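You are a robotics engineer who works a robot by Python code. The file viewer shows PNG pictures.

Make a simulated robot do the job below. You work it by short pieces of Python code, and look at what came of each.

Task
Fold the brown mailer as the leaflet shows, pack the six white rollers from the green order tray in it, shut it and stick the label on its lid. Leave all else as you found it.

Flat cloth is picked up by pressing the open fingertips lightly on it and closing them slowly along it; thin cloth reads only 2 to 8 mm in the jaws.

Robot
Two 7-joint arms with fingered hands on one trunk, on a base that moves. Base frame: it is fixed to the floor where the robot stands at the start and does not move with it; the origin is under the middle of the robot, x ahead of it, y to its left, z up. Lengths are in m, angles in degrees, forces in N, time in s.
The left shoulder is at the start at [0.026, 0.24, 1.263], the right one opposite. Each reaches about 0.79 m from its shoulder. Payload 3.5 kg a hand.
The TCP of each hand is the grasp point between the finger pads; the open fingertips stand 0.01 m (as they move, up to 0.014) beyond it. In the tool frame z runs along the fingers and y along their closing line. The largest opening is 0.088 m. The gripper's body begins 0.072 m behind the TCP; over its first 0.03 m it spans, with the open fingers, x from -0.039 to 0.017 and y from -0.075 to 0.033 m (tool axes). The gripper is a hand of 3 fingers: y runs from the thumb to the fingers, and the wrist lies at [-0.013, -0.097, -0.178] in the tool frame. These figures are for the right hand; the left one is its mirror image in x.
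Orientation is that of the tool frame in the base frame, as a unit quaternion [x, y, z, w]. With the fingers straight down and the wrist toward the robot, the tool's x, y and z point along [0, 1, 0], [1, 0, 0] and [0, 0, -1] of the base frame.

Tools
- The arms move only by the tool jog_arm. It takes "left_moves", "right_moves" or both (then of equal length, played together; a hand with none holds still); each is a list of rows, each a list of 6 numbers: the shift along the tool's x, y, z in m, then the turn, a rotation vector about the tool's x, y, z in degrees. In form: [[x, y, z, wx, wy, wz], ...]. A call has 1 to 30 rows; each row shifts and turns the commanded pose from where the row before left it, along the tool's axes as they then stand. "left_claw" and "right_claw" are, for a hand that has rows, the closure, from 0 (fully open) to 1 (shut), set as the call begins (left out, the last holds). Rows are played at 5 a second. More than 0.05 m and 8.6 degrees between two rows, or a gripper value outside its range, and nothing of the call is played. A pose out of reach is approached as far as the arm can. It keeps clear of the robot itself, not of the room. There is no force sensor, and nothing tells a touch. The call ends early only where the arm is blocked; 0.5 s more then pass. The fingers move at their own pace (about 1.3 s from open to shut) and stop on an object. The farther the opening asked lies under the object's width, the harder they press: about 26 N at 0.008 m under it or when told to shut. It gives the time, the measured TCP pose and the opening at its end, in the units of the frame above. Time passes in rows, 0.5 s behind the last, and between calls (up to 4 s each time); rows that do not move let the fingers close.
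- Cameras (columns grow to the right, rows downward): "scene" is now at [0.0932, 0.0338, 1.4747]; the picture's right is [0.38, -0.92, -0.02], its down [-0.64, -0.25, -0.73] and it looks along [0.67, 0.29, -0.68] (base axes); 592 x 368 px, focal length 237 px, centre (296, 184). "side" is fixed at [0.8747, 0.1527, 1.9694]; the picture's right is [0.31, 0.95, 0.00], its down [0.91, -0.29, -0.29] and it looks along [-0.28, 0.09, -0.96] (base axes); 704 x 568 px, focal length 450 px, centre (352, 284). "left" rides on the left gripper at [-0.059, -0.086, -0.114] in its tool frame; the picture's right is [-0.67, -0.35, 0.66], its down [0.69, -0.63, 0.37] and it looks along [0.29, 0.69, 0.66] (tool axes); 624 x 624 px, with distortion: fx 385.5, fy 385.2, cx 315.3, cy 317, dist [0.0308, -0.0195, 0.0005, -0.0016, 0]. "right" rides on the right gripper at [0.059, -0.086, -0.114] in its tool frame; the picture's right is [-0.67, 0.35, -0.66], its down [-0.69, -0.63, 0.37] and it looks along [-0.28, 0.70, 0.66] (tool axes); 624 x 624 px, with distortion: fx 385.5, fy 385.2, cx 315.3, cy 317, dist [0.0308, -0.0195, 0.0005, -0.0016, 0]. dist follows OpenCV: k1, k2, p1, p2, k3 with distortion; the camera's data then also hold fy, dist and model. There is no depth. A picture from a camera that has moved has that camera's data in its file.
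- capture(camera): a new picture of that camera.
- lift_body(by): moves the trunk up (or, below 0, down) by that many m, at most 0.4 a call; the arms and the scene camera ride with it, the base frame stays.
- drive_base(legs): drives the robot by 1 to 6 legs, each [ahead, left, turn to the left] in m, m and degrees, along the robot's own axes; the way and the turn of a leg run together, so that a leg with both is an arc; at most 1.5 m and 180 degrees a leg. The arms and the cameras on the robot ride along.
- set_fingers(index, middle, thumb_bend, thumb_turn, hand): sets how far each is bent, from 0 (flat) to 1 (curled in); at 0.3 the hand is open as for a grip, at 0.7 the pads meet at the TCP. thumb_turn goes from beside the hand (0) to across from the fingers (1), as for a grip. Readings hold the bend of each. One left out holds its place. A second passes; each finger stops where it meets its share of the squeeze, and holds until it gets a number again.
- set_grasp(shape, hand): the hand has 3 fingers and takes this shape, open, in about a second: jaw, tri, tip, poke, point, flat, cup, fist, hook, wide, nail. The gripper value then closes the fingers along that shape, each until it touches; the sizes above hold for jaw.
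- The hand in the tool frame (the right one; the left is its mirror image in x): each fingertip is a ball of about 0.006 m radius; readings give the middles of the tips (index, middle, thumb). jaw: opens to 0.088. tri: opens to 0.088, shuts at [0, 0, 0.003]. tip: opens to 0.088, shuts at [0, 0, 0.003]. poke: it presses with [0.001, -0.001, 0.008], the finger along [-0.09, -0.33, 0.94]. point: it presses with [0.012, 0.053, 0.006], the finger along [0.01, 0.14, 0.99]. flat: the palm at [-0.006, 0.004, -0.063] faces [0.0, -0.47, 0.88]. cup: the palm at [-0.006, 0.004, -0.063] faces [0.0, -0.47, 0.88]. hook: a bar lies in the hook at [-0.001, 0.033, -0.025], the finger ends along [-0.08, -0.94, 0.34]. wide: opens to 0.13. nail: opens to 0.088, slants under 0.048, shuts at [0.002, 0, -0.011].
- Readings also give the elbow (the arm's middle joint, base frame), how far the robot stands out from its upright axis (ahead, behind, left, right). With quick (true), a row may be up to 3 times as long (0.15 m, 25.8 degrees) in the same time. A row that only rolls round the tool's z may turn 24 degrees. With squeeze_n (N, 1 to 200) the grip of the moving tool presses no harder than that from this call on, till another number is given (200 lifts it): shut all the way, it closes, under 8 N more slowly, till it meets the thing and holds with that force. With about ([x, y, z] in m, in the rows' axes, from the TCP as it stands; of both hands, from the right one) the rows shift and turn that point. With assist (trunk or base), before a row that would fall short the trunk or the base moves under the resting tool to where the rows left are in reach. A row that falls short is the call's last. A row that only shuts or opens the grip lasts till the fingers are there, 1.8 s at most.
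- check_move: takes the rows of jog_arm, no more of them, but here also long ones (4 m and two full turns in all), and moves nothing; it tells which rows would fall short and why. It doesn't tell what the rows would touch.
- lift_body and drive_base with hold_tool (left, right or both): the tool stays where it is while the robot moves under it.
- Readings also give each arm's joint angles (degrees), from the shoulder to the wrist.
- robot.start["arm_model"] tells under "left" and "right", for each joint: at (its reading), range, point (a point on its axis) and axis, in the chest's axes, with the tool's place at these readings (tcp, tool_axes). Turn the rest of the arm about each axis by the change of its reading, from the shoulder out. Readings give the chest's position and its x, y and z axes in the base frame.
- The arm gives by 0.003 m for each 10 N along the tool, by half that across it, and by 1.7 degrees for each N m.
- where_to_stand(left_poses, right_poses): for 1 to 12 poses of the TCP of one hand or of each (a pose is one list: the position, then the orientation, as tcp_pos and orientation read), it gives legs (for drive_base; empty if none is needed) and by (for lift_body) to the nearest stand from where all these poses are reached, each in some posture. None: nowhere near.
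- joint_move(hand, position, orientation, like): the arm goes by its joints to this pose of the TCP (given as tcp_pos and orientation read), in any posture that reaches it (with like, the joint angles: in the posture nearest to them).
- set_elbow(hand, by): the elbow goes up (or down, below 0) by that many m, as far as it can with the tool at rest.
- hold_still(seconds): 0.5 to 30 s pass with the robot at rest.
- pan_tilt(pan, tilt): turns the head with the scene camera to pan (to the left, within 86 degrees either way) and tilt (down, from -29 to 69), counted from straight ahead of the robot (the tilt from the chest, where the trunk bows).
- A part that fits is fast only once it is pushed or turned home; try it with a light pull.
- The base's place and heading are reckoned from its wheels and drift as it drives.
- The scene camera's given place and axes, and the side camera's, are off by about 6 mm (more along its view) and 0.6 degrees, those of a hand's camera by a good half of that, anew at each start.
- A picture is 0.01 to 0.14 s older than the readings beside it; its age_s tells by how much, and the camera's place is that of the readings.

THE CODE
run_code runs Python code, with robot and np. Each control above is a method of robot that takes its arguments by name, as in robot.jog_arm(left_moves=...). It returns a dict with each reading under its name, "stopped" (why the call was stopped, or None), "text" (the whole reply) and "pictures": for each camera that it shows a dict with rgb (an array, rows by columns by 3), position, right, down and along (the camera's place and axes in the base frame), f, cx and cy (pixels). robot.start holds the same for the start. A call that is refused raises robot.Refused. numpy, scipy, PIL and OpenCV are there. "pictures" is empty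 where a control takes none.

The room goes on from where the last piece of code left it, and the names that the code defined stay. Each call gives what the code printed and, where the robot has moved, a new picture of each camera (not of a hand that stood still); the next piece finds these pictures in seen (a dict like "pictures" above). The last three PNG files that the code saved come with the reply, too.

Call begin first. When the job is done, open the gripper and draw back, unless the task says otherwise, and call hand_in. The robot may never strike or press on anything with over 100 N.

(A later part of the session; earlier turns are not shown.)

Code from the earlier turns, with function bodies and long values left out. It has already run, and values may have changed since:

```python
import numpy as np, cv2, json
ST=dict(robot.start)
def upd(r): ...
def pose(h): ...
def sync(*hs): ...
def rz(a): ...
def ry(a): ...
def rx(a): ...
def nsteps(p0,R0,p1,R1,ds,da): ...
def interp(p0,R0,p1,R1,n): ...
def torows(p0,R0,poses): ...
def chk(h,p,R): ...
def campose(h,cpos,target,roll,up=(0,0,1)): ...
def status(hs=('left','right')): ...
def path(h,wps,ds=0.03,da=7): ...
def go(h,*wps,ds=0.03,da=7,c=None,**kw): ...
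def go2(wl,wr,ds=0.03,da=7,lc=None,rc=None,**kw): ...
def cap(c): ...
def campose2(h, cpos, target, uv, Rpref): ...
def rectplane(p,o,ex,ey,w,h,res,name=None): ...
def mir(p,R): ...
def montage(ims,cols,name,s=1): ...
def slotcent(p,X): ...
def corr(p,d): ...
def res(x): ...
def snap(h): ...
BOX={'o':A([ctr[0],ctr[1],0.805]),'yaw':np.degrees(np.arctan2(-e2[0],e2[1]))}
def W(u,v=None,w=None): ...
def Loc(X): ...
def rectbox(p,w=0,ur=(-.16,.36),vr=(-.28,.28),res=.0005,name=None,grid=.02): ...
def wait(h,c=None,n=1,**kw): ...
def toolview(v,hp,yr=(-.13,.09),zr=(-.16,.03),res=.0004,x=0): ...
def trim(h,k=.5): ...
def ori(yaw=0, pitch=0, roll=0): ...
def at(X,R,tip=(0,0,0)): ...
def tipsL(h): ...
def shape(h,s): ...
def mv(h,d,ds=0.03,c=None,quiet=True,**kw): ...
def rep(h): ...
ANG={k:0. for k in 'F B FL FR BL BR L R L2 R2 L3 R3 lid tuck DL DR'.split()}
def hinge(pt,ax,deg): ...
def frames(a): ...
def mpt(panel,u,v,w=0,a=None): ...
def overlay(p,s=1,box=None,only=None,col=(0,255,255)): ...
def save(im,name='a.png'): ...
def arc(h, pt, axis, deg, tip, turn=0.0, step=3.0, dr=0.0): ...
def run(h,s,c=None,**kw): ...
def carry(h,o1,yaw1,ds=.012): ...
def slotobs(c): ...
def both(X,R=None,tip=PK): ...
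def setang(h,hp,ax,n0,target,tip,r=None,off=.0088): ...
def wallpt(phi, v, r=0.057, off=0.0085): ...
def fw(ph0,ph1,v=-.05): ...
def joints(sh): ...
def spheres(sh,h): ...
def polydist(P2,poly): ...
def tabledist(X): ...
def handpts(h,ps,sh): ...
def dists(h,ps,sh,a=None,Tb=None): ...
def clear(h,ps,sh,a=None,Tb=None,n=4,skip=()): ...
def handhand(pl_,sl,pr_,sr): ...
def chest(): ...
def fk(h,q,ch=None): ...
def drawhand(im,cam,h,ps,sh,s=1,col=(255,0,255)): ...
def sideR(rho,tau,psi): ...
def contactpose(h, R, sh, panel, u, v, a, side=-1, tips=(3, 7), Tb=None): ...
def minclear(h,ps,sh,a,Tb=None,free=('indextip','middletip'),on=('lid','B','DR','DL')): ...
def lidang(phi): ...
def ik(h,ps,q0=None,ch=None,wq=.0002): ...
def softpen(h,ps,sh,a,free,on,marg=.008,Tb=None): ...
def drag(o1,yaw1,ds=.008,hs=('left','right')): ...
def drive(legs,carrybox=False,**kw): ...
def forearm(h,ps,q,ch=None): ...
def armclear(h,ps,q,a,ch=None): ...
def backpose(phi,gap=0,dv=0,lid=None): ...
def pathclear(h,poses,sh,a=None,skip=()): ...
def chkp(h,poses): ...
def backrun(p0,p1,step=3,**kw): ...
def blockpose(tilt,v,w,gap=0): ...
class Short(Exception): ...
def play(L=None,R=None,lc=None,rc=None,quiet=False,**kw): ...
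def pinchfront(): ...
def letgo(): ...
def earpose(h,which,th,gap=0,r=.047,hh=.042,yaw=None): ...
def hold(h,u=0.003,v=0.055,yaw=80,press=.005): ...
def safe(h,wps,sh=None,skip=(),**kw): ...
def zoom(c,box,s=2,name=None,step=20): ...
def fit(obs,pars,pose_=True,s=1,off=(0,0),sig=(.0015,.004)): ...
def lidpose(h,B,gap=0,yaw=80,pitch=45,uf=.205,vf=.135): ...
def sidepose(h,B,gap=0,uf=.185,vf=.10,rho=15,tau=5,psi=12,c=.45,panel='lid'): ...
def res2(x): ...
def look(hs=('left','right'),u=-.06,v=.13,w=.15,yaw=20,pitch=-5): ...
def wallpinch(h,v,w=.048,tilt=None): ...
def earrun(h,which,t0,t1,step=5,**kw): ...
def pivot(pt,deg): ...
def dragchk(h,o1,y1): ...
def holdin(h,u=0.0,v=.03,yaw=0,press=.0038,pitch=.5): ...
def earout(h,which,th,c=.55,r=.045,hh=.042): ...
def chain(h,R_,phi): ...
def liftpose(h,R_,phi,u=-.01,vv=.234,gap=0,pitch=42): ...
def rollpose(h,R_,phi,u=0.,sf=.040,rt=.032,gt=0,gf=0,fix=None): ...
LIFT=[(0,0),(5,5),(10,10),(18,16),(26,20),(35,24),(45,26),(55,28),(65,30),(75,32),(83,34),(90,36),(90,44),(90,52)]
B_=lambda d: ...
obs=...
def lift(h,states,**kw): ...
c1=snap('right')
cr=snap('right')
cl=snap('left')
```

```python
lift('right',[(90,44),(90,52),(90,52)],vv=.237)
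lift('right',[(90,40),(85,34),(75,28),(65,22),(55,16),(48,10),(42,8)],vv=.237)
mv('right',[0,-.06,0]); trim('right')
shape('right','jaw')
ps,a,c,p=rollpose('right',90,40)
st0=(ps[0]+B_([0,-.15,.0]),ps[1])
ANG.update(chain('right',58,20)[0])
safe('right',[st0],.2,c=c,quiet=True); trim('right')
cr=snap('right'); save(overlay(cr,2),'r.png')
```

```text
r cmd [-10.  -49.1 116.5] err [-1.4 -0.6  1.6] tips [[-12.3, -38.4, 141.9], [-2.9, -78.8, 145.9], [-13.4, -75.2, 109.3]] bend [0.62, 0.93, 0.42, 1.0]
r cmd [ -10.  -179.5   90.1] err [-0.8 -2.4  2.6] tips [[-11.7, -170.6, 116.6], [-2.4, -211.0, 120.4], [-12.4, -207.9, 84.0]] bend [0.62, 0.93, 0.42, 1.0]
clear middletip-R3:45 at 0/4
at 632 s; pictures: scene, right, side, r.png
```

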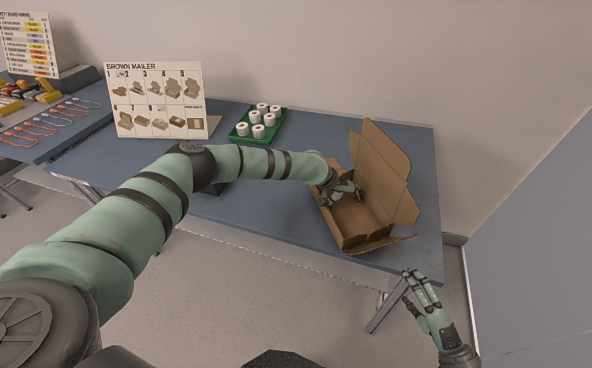

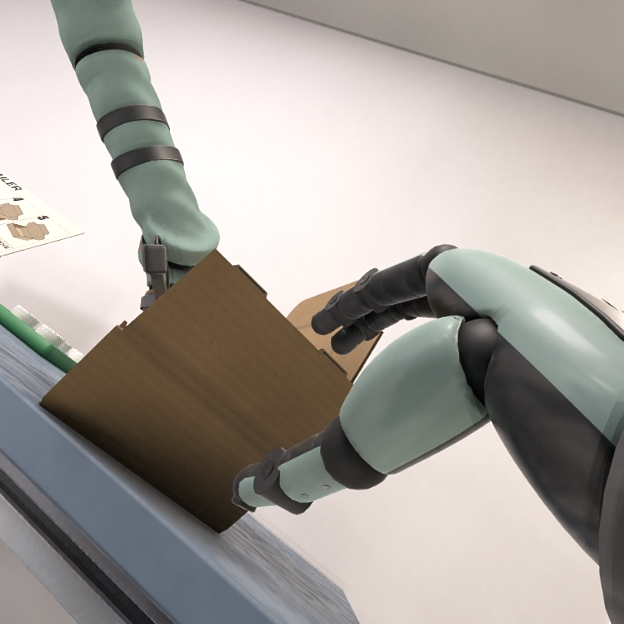

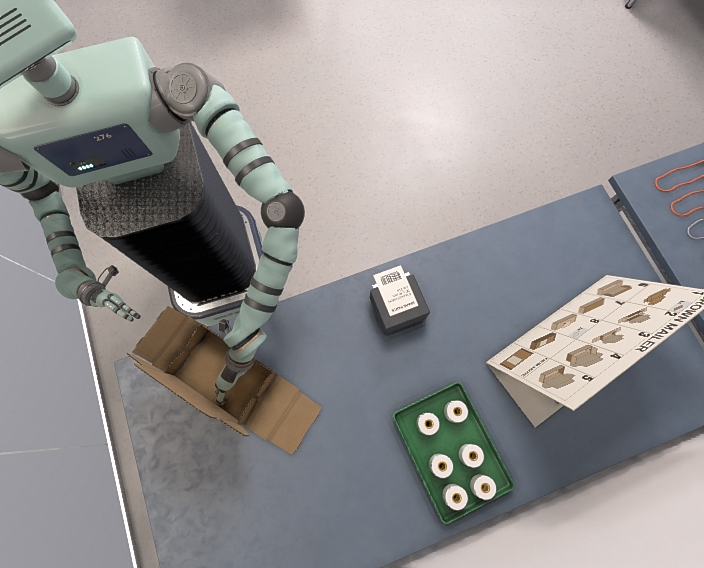

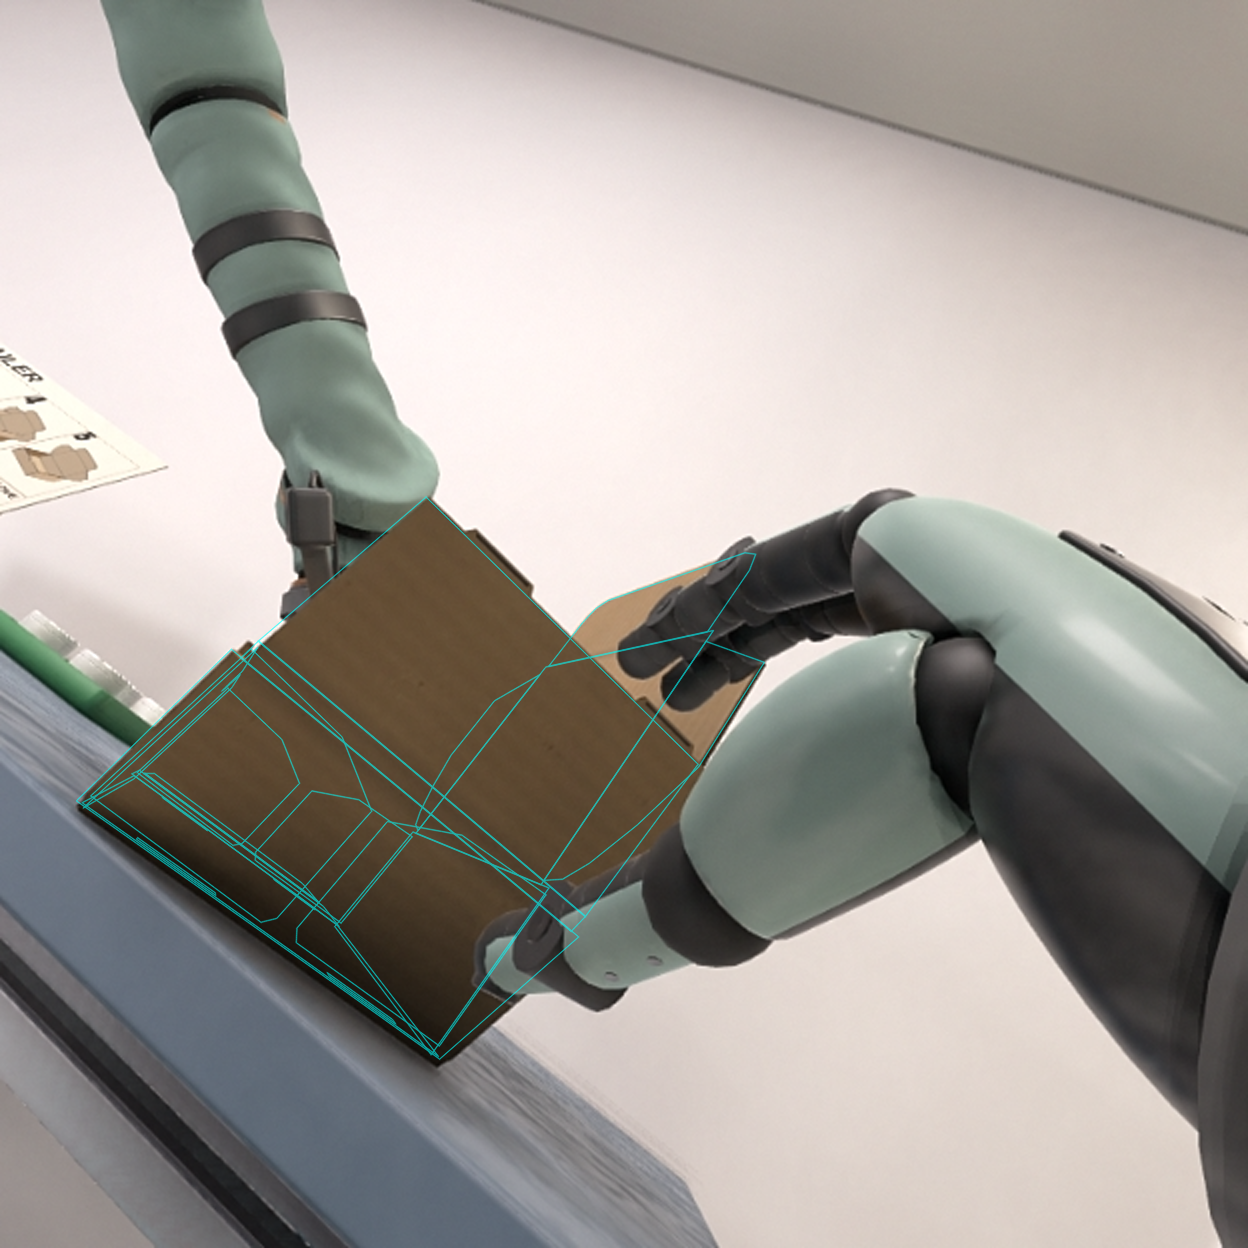

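```python
fx=(c,p)
APP=[(58,12,.012),(62,14,0),(68,20,0),(75,26,0),(82,32,0),(87,36,0),(90,40,0)]
s=[]
for R_,phi,g in APP:
    q,a,_,_=rollpose('right',R_,phi,gf=g,fix=fx); s.append(q); print(R_,(Loc(q[0])*1000).round(0),clear('right',q,c,a,n=5))
safe('right',s,ds=.012,quiet=True); ANG.update(a); rep('right')
cr=snap('right'); save(overlay(cr,2),'r.png')
```

```text
58 [   0. -201.   56.] middletip-R3:12 indextip-R3:12 middle-R3:17 index-R3:19 thumbtip-table:38
62 [   0. -181.   65.] middletip-R3:-0 indextip-R3:0 middle-R3:7 index-R3:7 thumbtip-table:30
68 [   0. -166.   71.] middletip-R3:-0 indextip-R3:0 middle-R3:9 index-R3:9 thumbtip-table:29
75 [   0. -148.   74.] middletip-R3:-0 indextip-R3:0 index-R3:10 middle-R3:11 thumbtip-R:30
82 [   0. -129.   75.] middletip-R3:-0 indextip-R3:0 index-R3:11 middle-R3:12 thumbtip-R:17
87 [   0. -116.   73.] middletip-R3:-0 indextip-R3:0 thumbtip-R:8 thumbtip-FR:10 index-R3:11
90 [   0. -108.   71.] middletip-R3:-0 indextip-R3:0 thumbtip-R:1 thumbtip-FR:2 thumbtip-BR:5
r cmd [   0.  -107.9   70.7] err [-0.9  0.1  0.1] tips [[-5.9, -89.7, 107.8], [7.9, -90.6, 108.4], [-0.2, -120.4, 30.0]] bend [0.38, 0.37, 0.38, 0.98]
at 638 s; pictures: scene, right, side, r.png
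```

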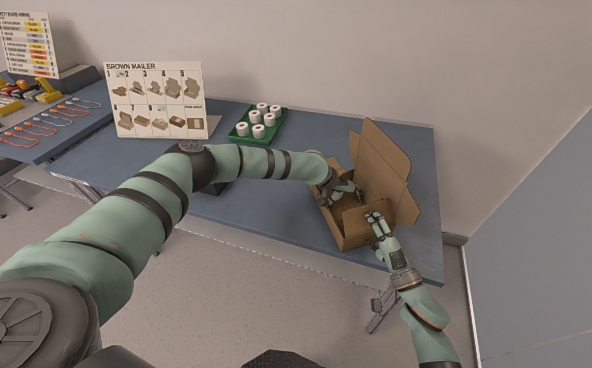

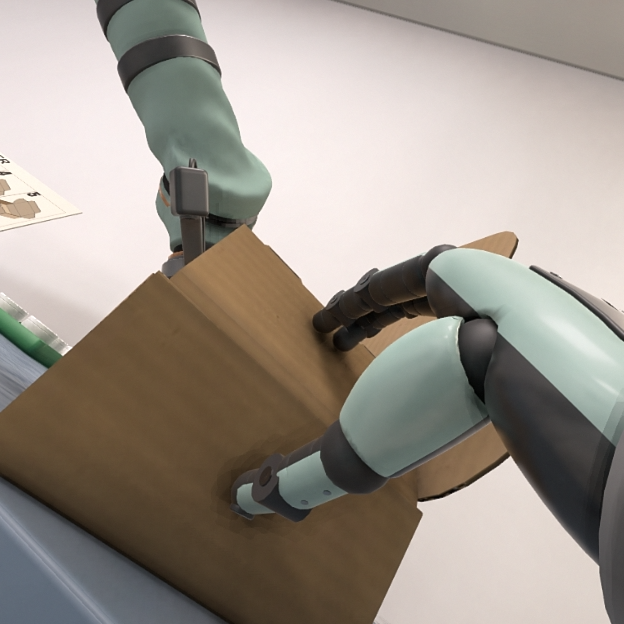

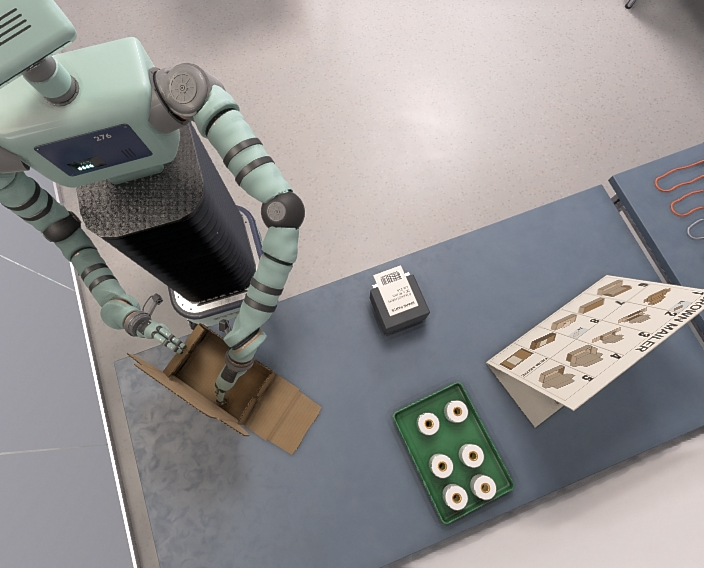

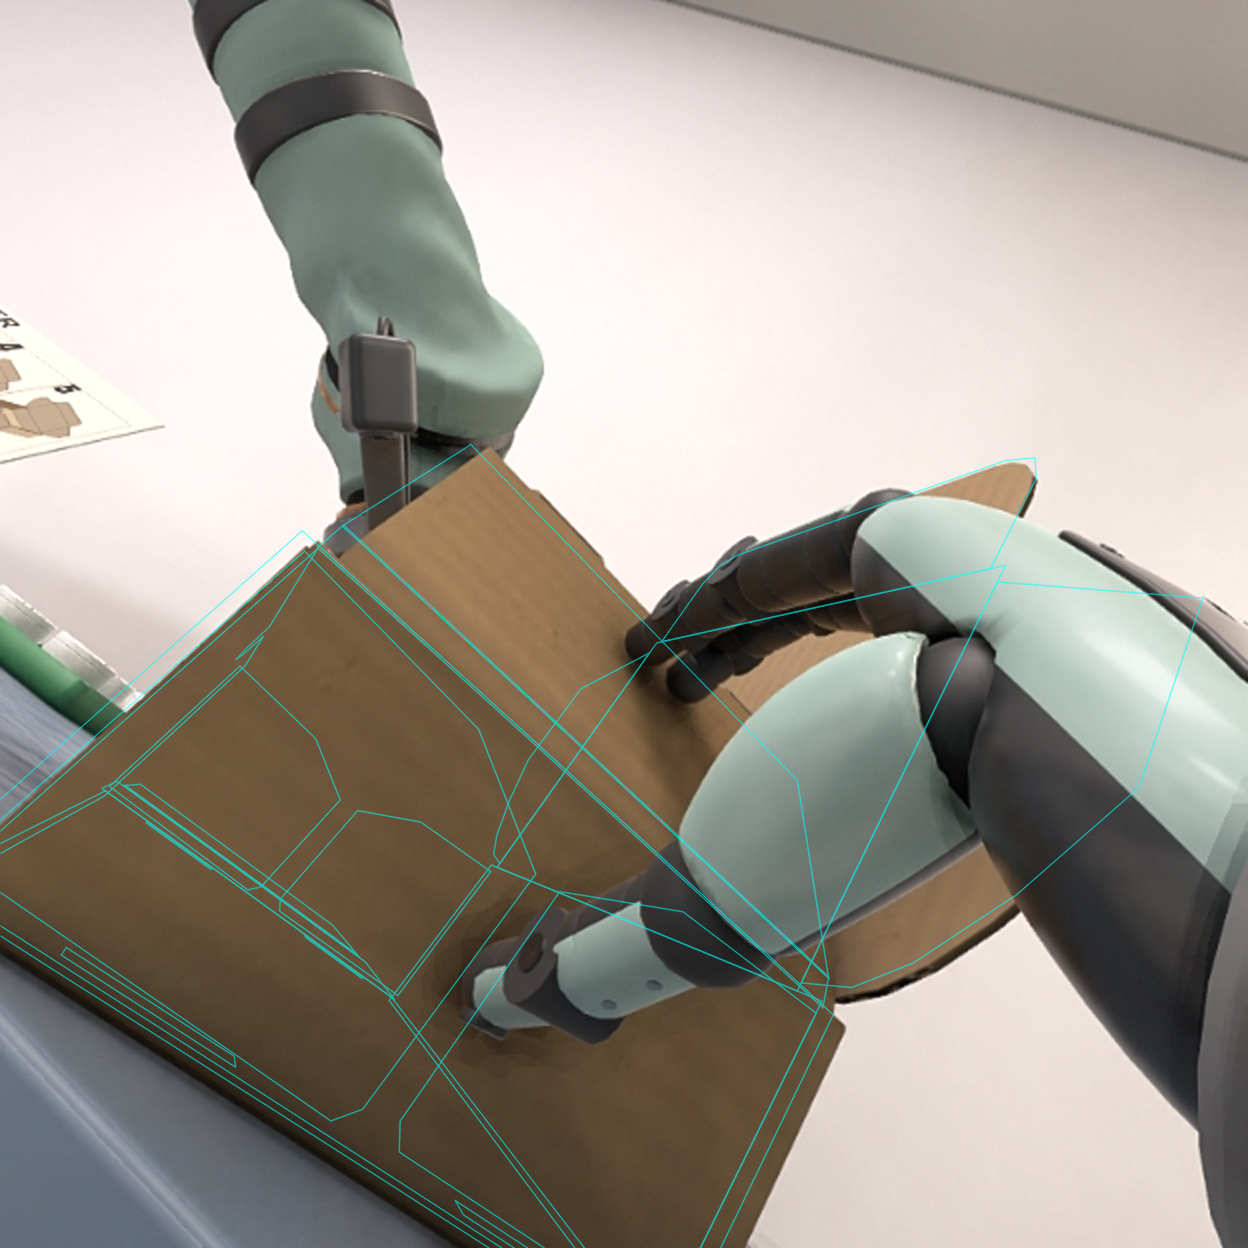

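```python
def roll(h,phis,**kw):
    for phi in phis:
        ps,a,c,p=rollpose(h,90,phi,rt=np.interp(phi,[140,180],[.032,.026]),**kw)
        go(h,ps,c=min(c,1),da=5,ds=.008,quiet=True,squeeze_n=20); ANG.update(a)
        print(phi,round(c,2),end=' '); rep(h)
roll('right',[60,75,88,100,110,120])
cr=snap('right'); save(overlay(cr,2),'r.png'); cl=snap('left'); save(overlay(cl,1),'l.png')
```

```text
60 0.24 r cmd [  -0.  -101.7   66.4] err [-0.6  0.2  2.1] tips [[-5.5, -81.2, 94.3], [8.4, -80.1, 97.3], [-1.9, -114.9, 42.1]] bend [0.44, 0.43, 0.44, 0.99]
75 0.28 r cmd [ -0.  -98.3  62. ] err [-0.3 -0.6  0.9] tips [[-4.3, -71.7, 90.2], [8.4, -71.2, 91.1], [-0.9, -120.5, 31.4]] bend [0.41, 0.4, 0.41, 0.99]
88 0.33 r cmd [  0.  -96.3  57.6] err [-1.5  0.5 -0. ] tips [[-6.9, -68.3, 80.3], [7.5, -68.4, 80.1], [-1.7, -120.3, 31.2]] bend [0.43, 0.43, 0.44, 0.99]
100 0.39 r cmd [ -0.  -95.5  53.4] err [-1.4  1.3  1.6] tips [[-6.6, -66.5, 72.7], [6.7, -65.6, 73.0], [-0.8, -118.3, 33.2]] bend [0.45, 0.45, 0.47, 1.0]
110 0.44 r cmd [  0.  -95.4  49.8] err [-1.5  0.9  1. ] tips [[-6.2, -66.9, 64.6], [8.1, -66.0, 64.7], [-2.3, -119.4, 32.4]] bend [0.47, 0.47, 0.48, 1.0]
120 0.49 r cmd [ -0.  -96.   46.4] err [-0.5  1.2  2.6] tips [[-4.9, -67.5, 59.4], [8.7, -67.6, 60.1], [-0.9, -118.4, 34.4]] bend [0.49, 0.49, 0.5, 1.0]
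at 648 s; pictures: scene, right, side, r.png, l.png
```

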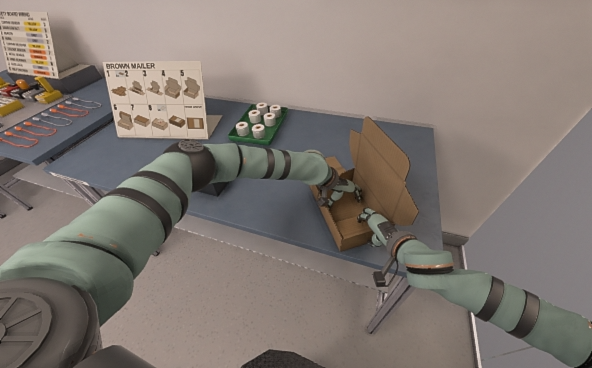

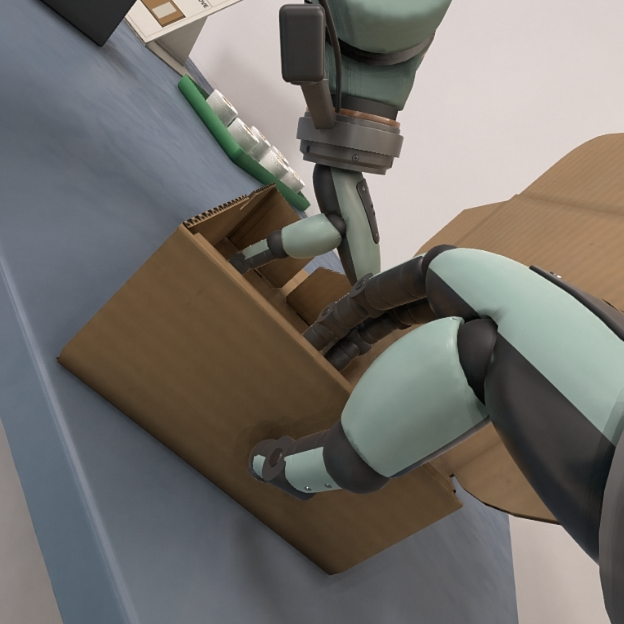

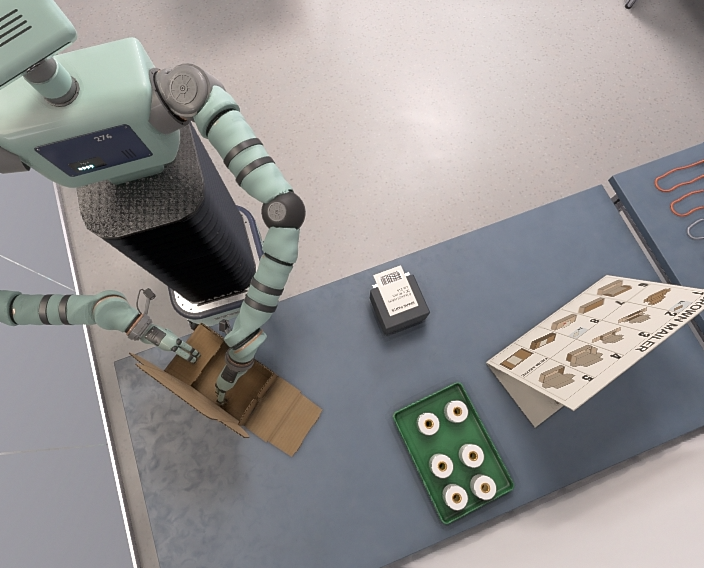

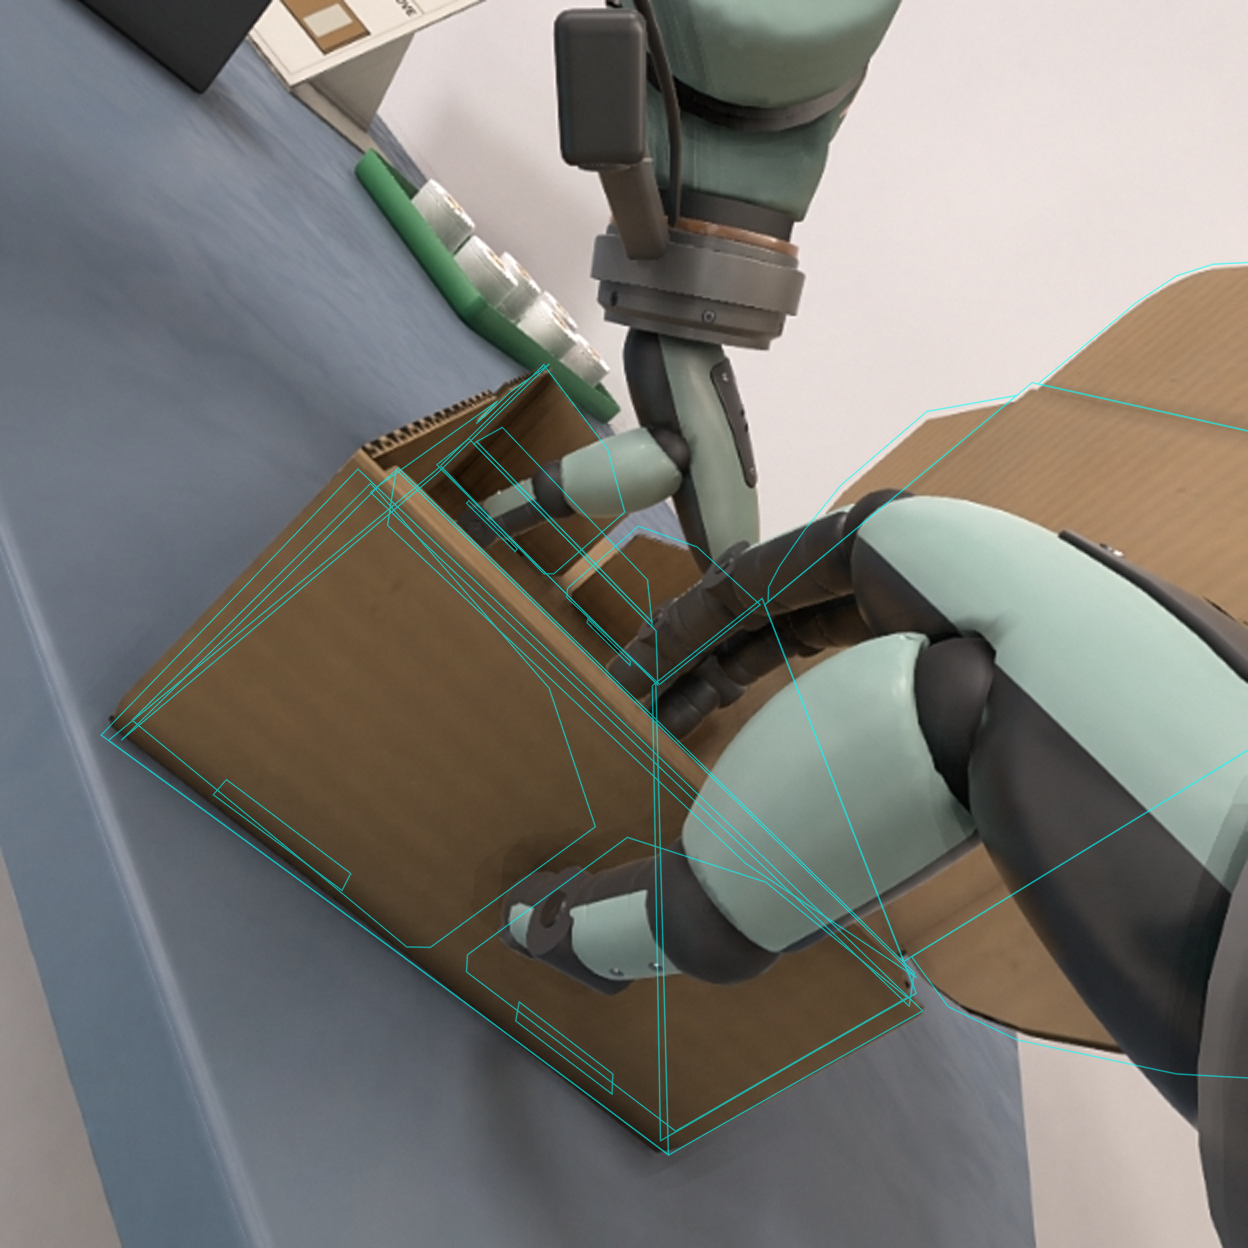

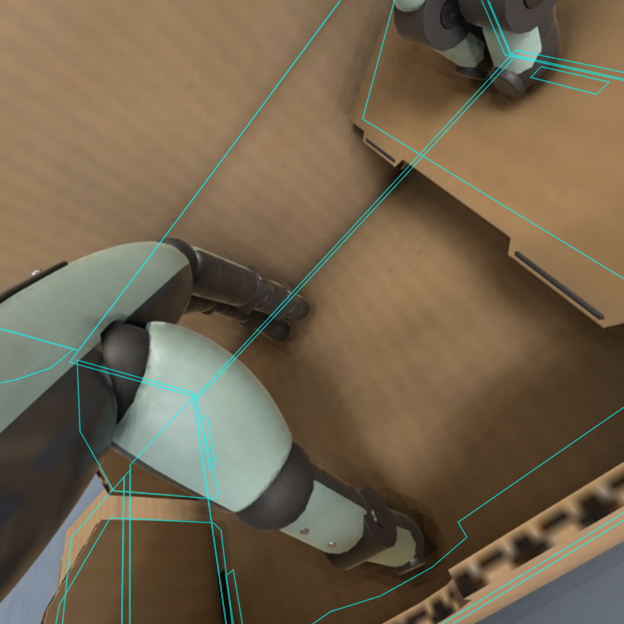

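```python
obs=[(cr,('R',-.0725,-.113,-.0025),(110,718)),(cr,('R',.0725,-.113,-.0025),(660,1152)),(cr,('R',-.0725,-.18,-.0025),(357,452)),(cr,('R',.0725,-.18,-.0025),(924,1012)),(cr,('F',-.138,.11),(549,368)),(cr,('DL',.199,.16),(930,420))]
Bk=dict(o=BOX['o'].copy(),yaw=BOX['yaw'])
fit(obs,['R'],s=2)
print(rz(-Bk['yaw']).apply(BOX['o']-Bk['o'])*1000)
```

```text
box [ 0.6566 -0.1252  0.8025] -51.2 {'R': '92.3±0.5'} res [ -2.4   0.4   7.4  -0.5  -2.8  -1.2   4.4  -2.9  14.3 -11.6 -25.4  23. ]
  cam [ 3.9 -3.2 -1.5] [-2.21 -2.63 -0.1 ]
[-0.576  -3.7141  0.    ]
at 648 s; pictures: none, as the robot has not moved
```

```python
BOX.update(o=Bk['o'].copy(),yaw=Bk['yaw']); ANG['R']=90; cr=snap('right')
obs=[(cr,('R',-.0725,-.113,-.0025),(110,718)),(cr,('R',.0725,-.113,-.0025),(660,1152)),(cr,('R',-.0725,-.18,-.0025),(357,452)),(cr,('R',.0725,-.18,-.0025),(924,1012)),(cr,('F',-.138,.11),(549,368)),(cr,('DL',.25,.16),(930,420))]
fit(obs,['R'],s=2)
print(rz(-Bk['yaw']).apply(BOX['o']-Bk['o'])*1000); rep('right')
```

```text
box [ 0.6634 -0.1223  0.8025] -50.97 {'R': '88.6±0.5'} res [-2.  -0.8  2.1 -0.7  0.   1.5 -1.1 -0.1  3.2  0.5 -0.8 -0.7]
  cam [-1.3  1.   0.5] [ 0.11  0.14 -0.02]
[1.6339 3.3741 0.    ]
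r cmd [  0.4 -99.4  46.4] err [-0.5  1.2  2.6] tips [[-5.1, -71.0, 59.4], [8.5, -70.8, 60.1], [-0.1, -121.8, 34.4]] bend [0.49, 0.49, 0.5, 1.0]
at 650 s; pictures: none, as the robot has not moved
```

```python
BOX['o']=W([-.001,-.0007,0])
roll('right',[129,137,145,152,159])
cr=snap('right'); save(overlay(cr,2),'r.png'); cl=snap('left'); save(overlay(cl,2),'l.png')
```

```text
129 0.54 r cmd [  0.  -96.8  43.3] err [-0.6  1.6  1.8] tips [[-5.8, -70.4, 50.8], [8.3, -71.1, 51.0], [-0.3, -119.6, 33.5]] bend [0.52, 0.52, 0.51, 1.0]
137 0.59 r cmd [ -0.  -97.9  40.7] err [0.4 0.4 1.9] tips [[-4.6, -73.5, 46.4], [9.2, -72.5, 47.0], [0.4, -119.9, 34.6]] bend [0.54, 0.53, 0.55, 1.0]
145 0.64 r cmd [  0.  -99.4  38. ] err [-0.8  0.2  2.3] tips [[-5.5, -77.2, 41.5], [9.3, -78.1, 42.2], [-0.8, -119.6, 33.5]] bend [0.56, 0.55, 0.55, 1.0]
152 0.69 r cmd [  -0.  -101.    35.6] err [-0.4 -0.8  0.8] tips [[-5.5, -84.7, 36.8], [9.5, -83.5, 37.4], [-0.6, -118.6, 32.2]] bend [0.61, 0.6, 0.58, 1.0]
159 0.74 r cmd [   0.  -102.8   33.4] err [-0.5  0.5  3.4] tips [[-5.4, -85.1, 36.2], [9.4, -86.2, 36.5], [-0.4, -117.9, 33.1]] bend [0.62, 0.61, 0.59, 1.0]
at 657 s; pictures: scene, right, side, r.png, l.png
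```

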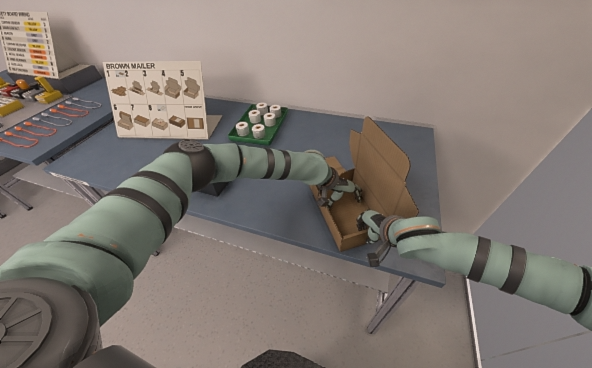

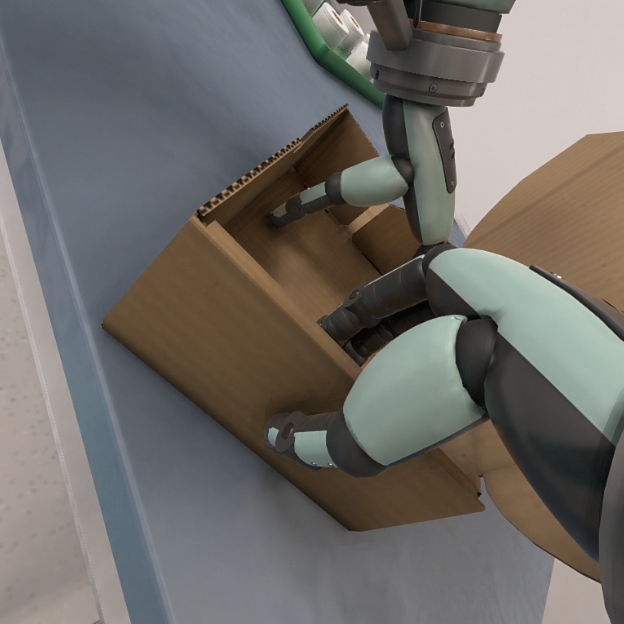

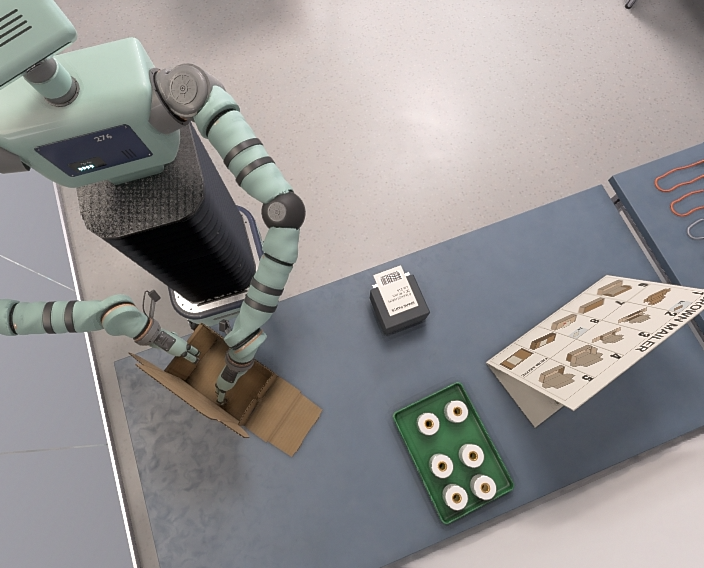

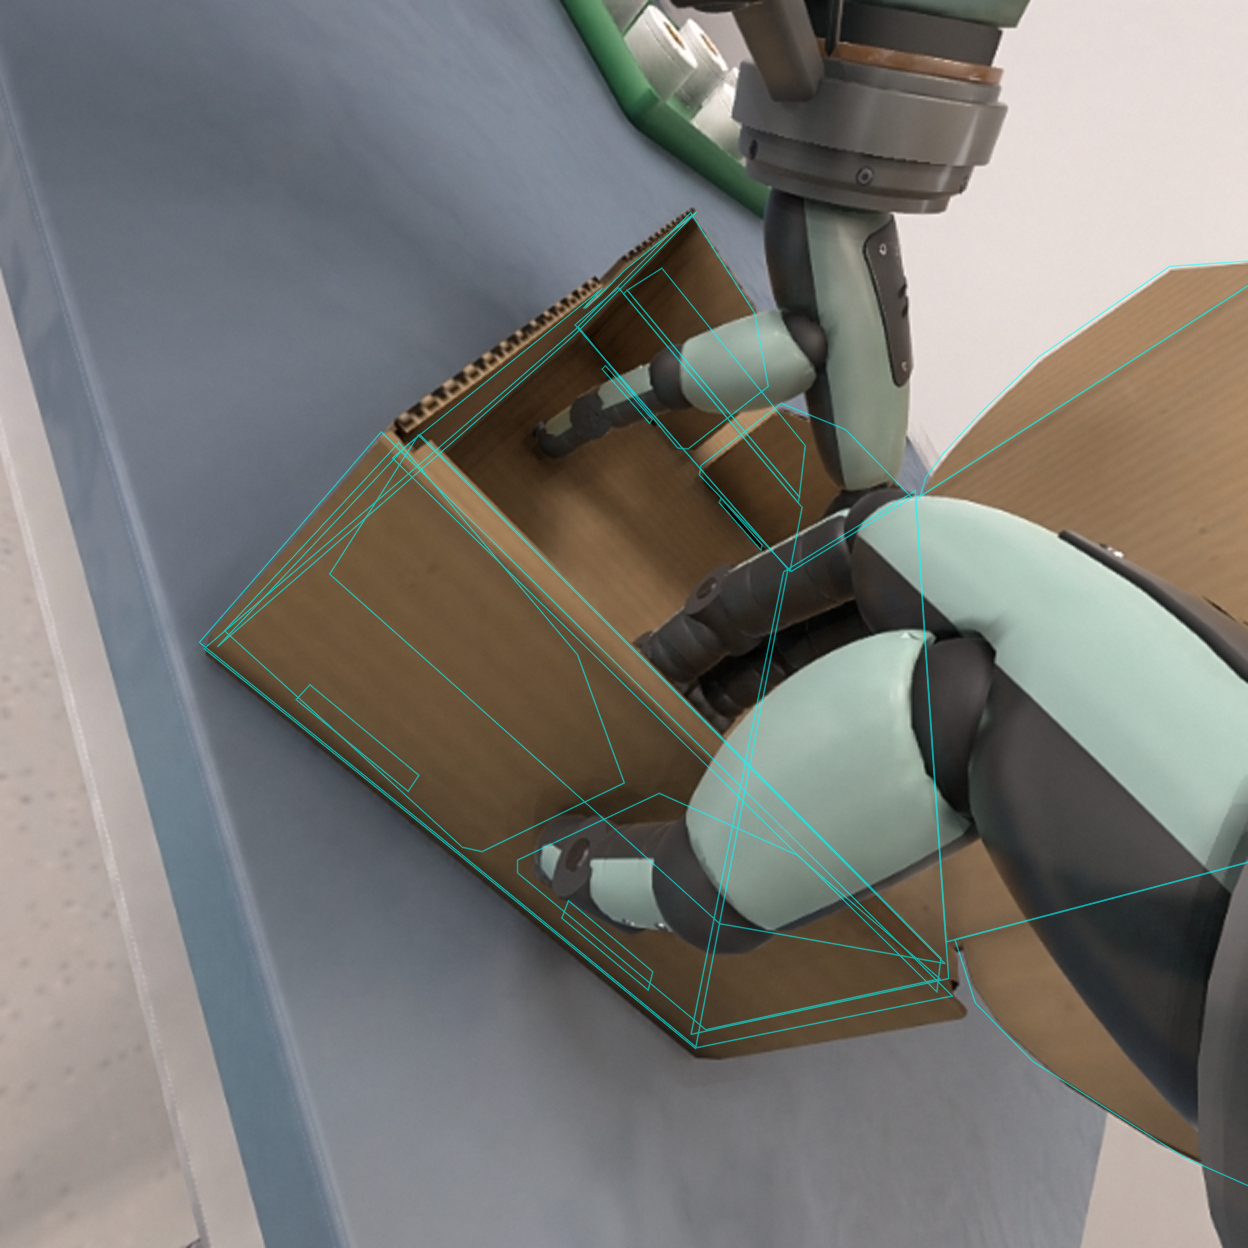

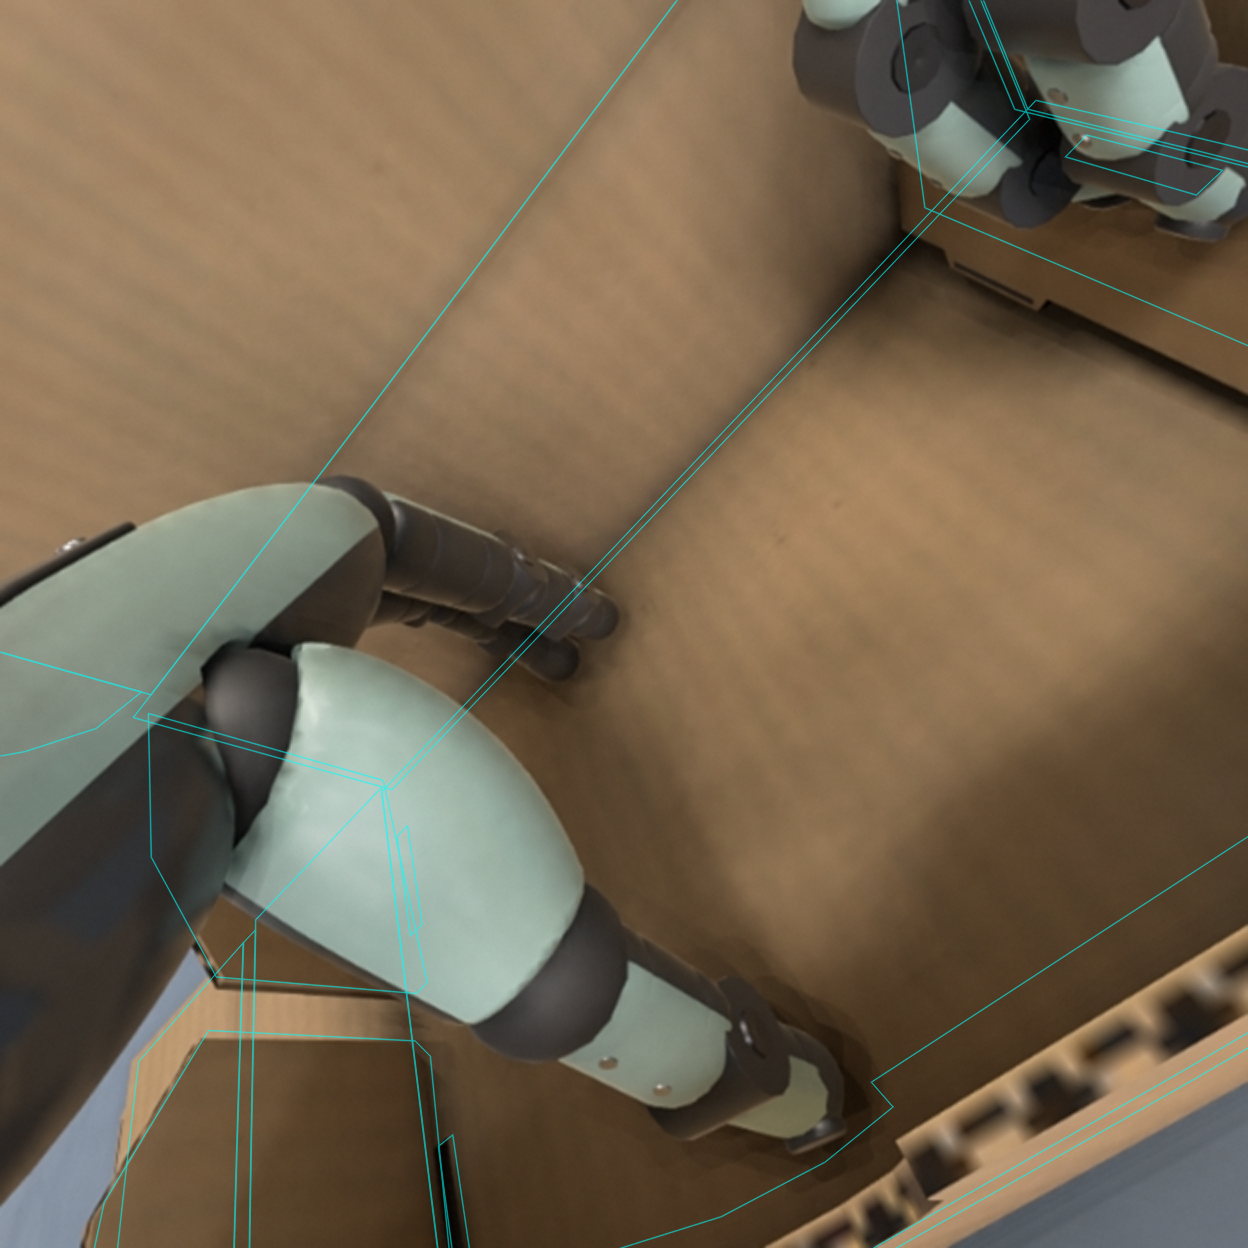

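```python
roll('right',[166,173,180])
c1=snap('left'); save(zoom(c1,(400,0,624,220),3),'c1.png')
wait('right',c=1,n=4,squeeze_n=26); rep('right'); print(ST['right_grip_width'])
cr=snap('right'); save(overlay(cr,2),'r.png'); cl=snap('left'); save(zoom(cl,(400,0,624,220),3),'l.png')
```

```text
166 0.79 r cmd [  -0.  -104.8   31.5] err [-1.2  1.2  1.1] tips [[-6.4, -88.5, 30.8], [8.0, -86.8, 30.9], [-1.2, -115.8, 30.4]] bend [0.62, 0.61, 0.61, 1.0]
173 0.85 r cmd [   0.  -106.9   29.8] err [-0.9  1.3  3.3] tips [[-4.4, -90.8, 31.0], [8.3, -88.9, 30.9], [-0.9, -117.9, 31.3]] bend [0.62, 0.61, 0.62, 1.0]
180 0.9 r cmd [   0.  -109.2   28.4] err [-0.2  2.4  4. ] tips [[-5.2, -91.4, 30.5], [9.0, -89.9, 30.4], [-0.1, -117.8, 31.2]] bend [0.61, 0.61, 0.62, 1.0]
r cmd [   0.  -109.2   28.4] err [-1.5  2.1  4. ] tips [[-1.9, -92.2, 30.0], [7.7, -90.1, 30.3], [-0.8, -118.8, 29.8]] bend [0.63, 0.62, 0.62, 1.0]
0.0171
at 664 s; pictures: scene, right, side, c1.png, r.png, l.png
```

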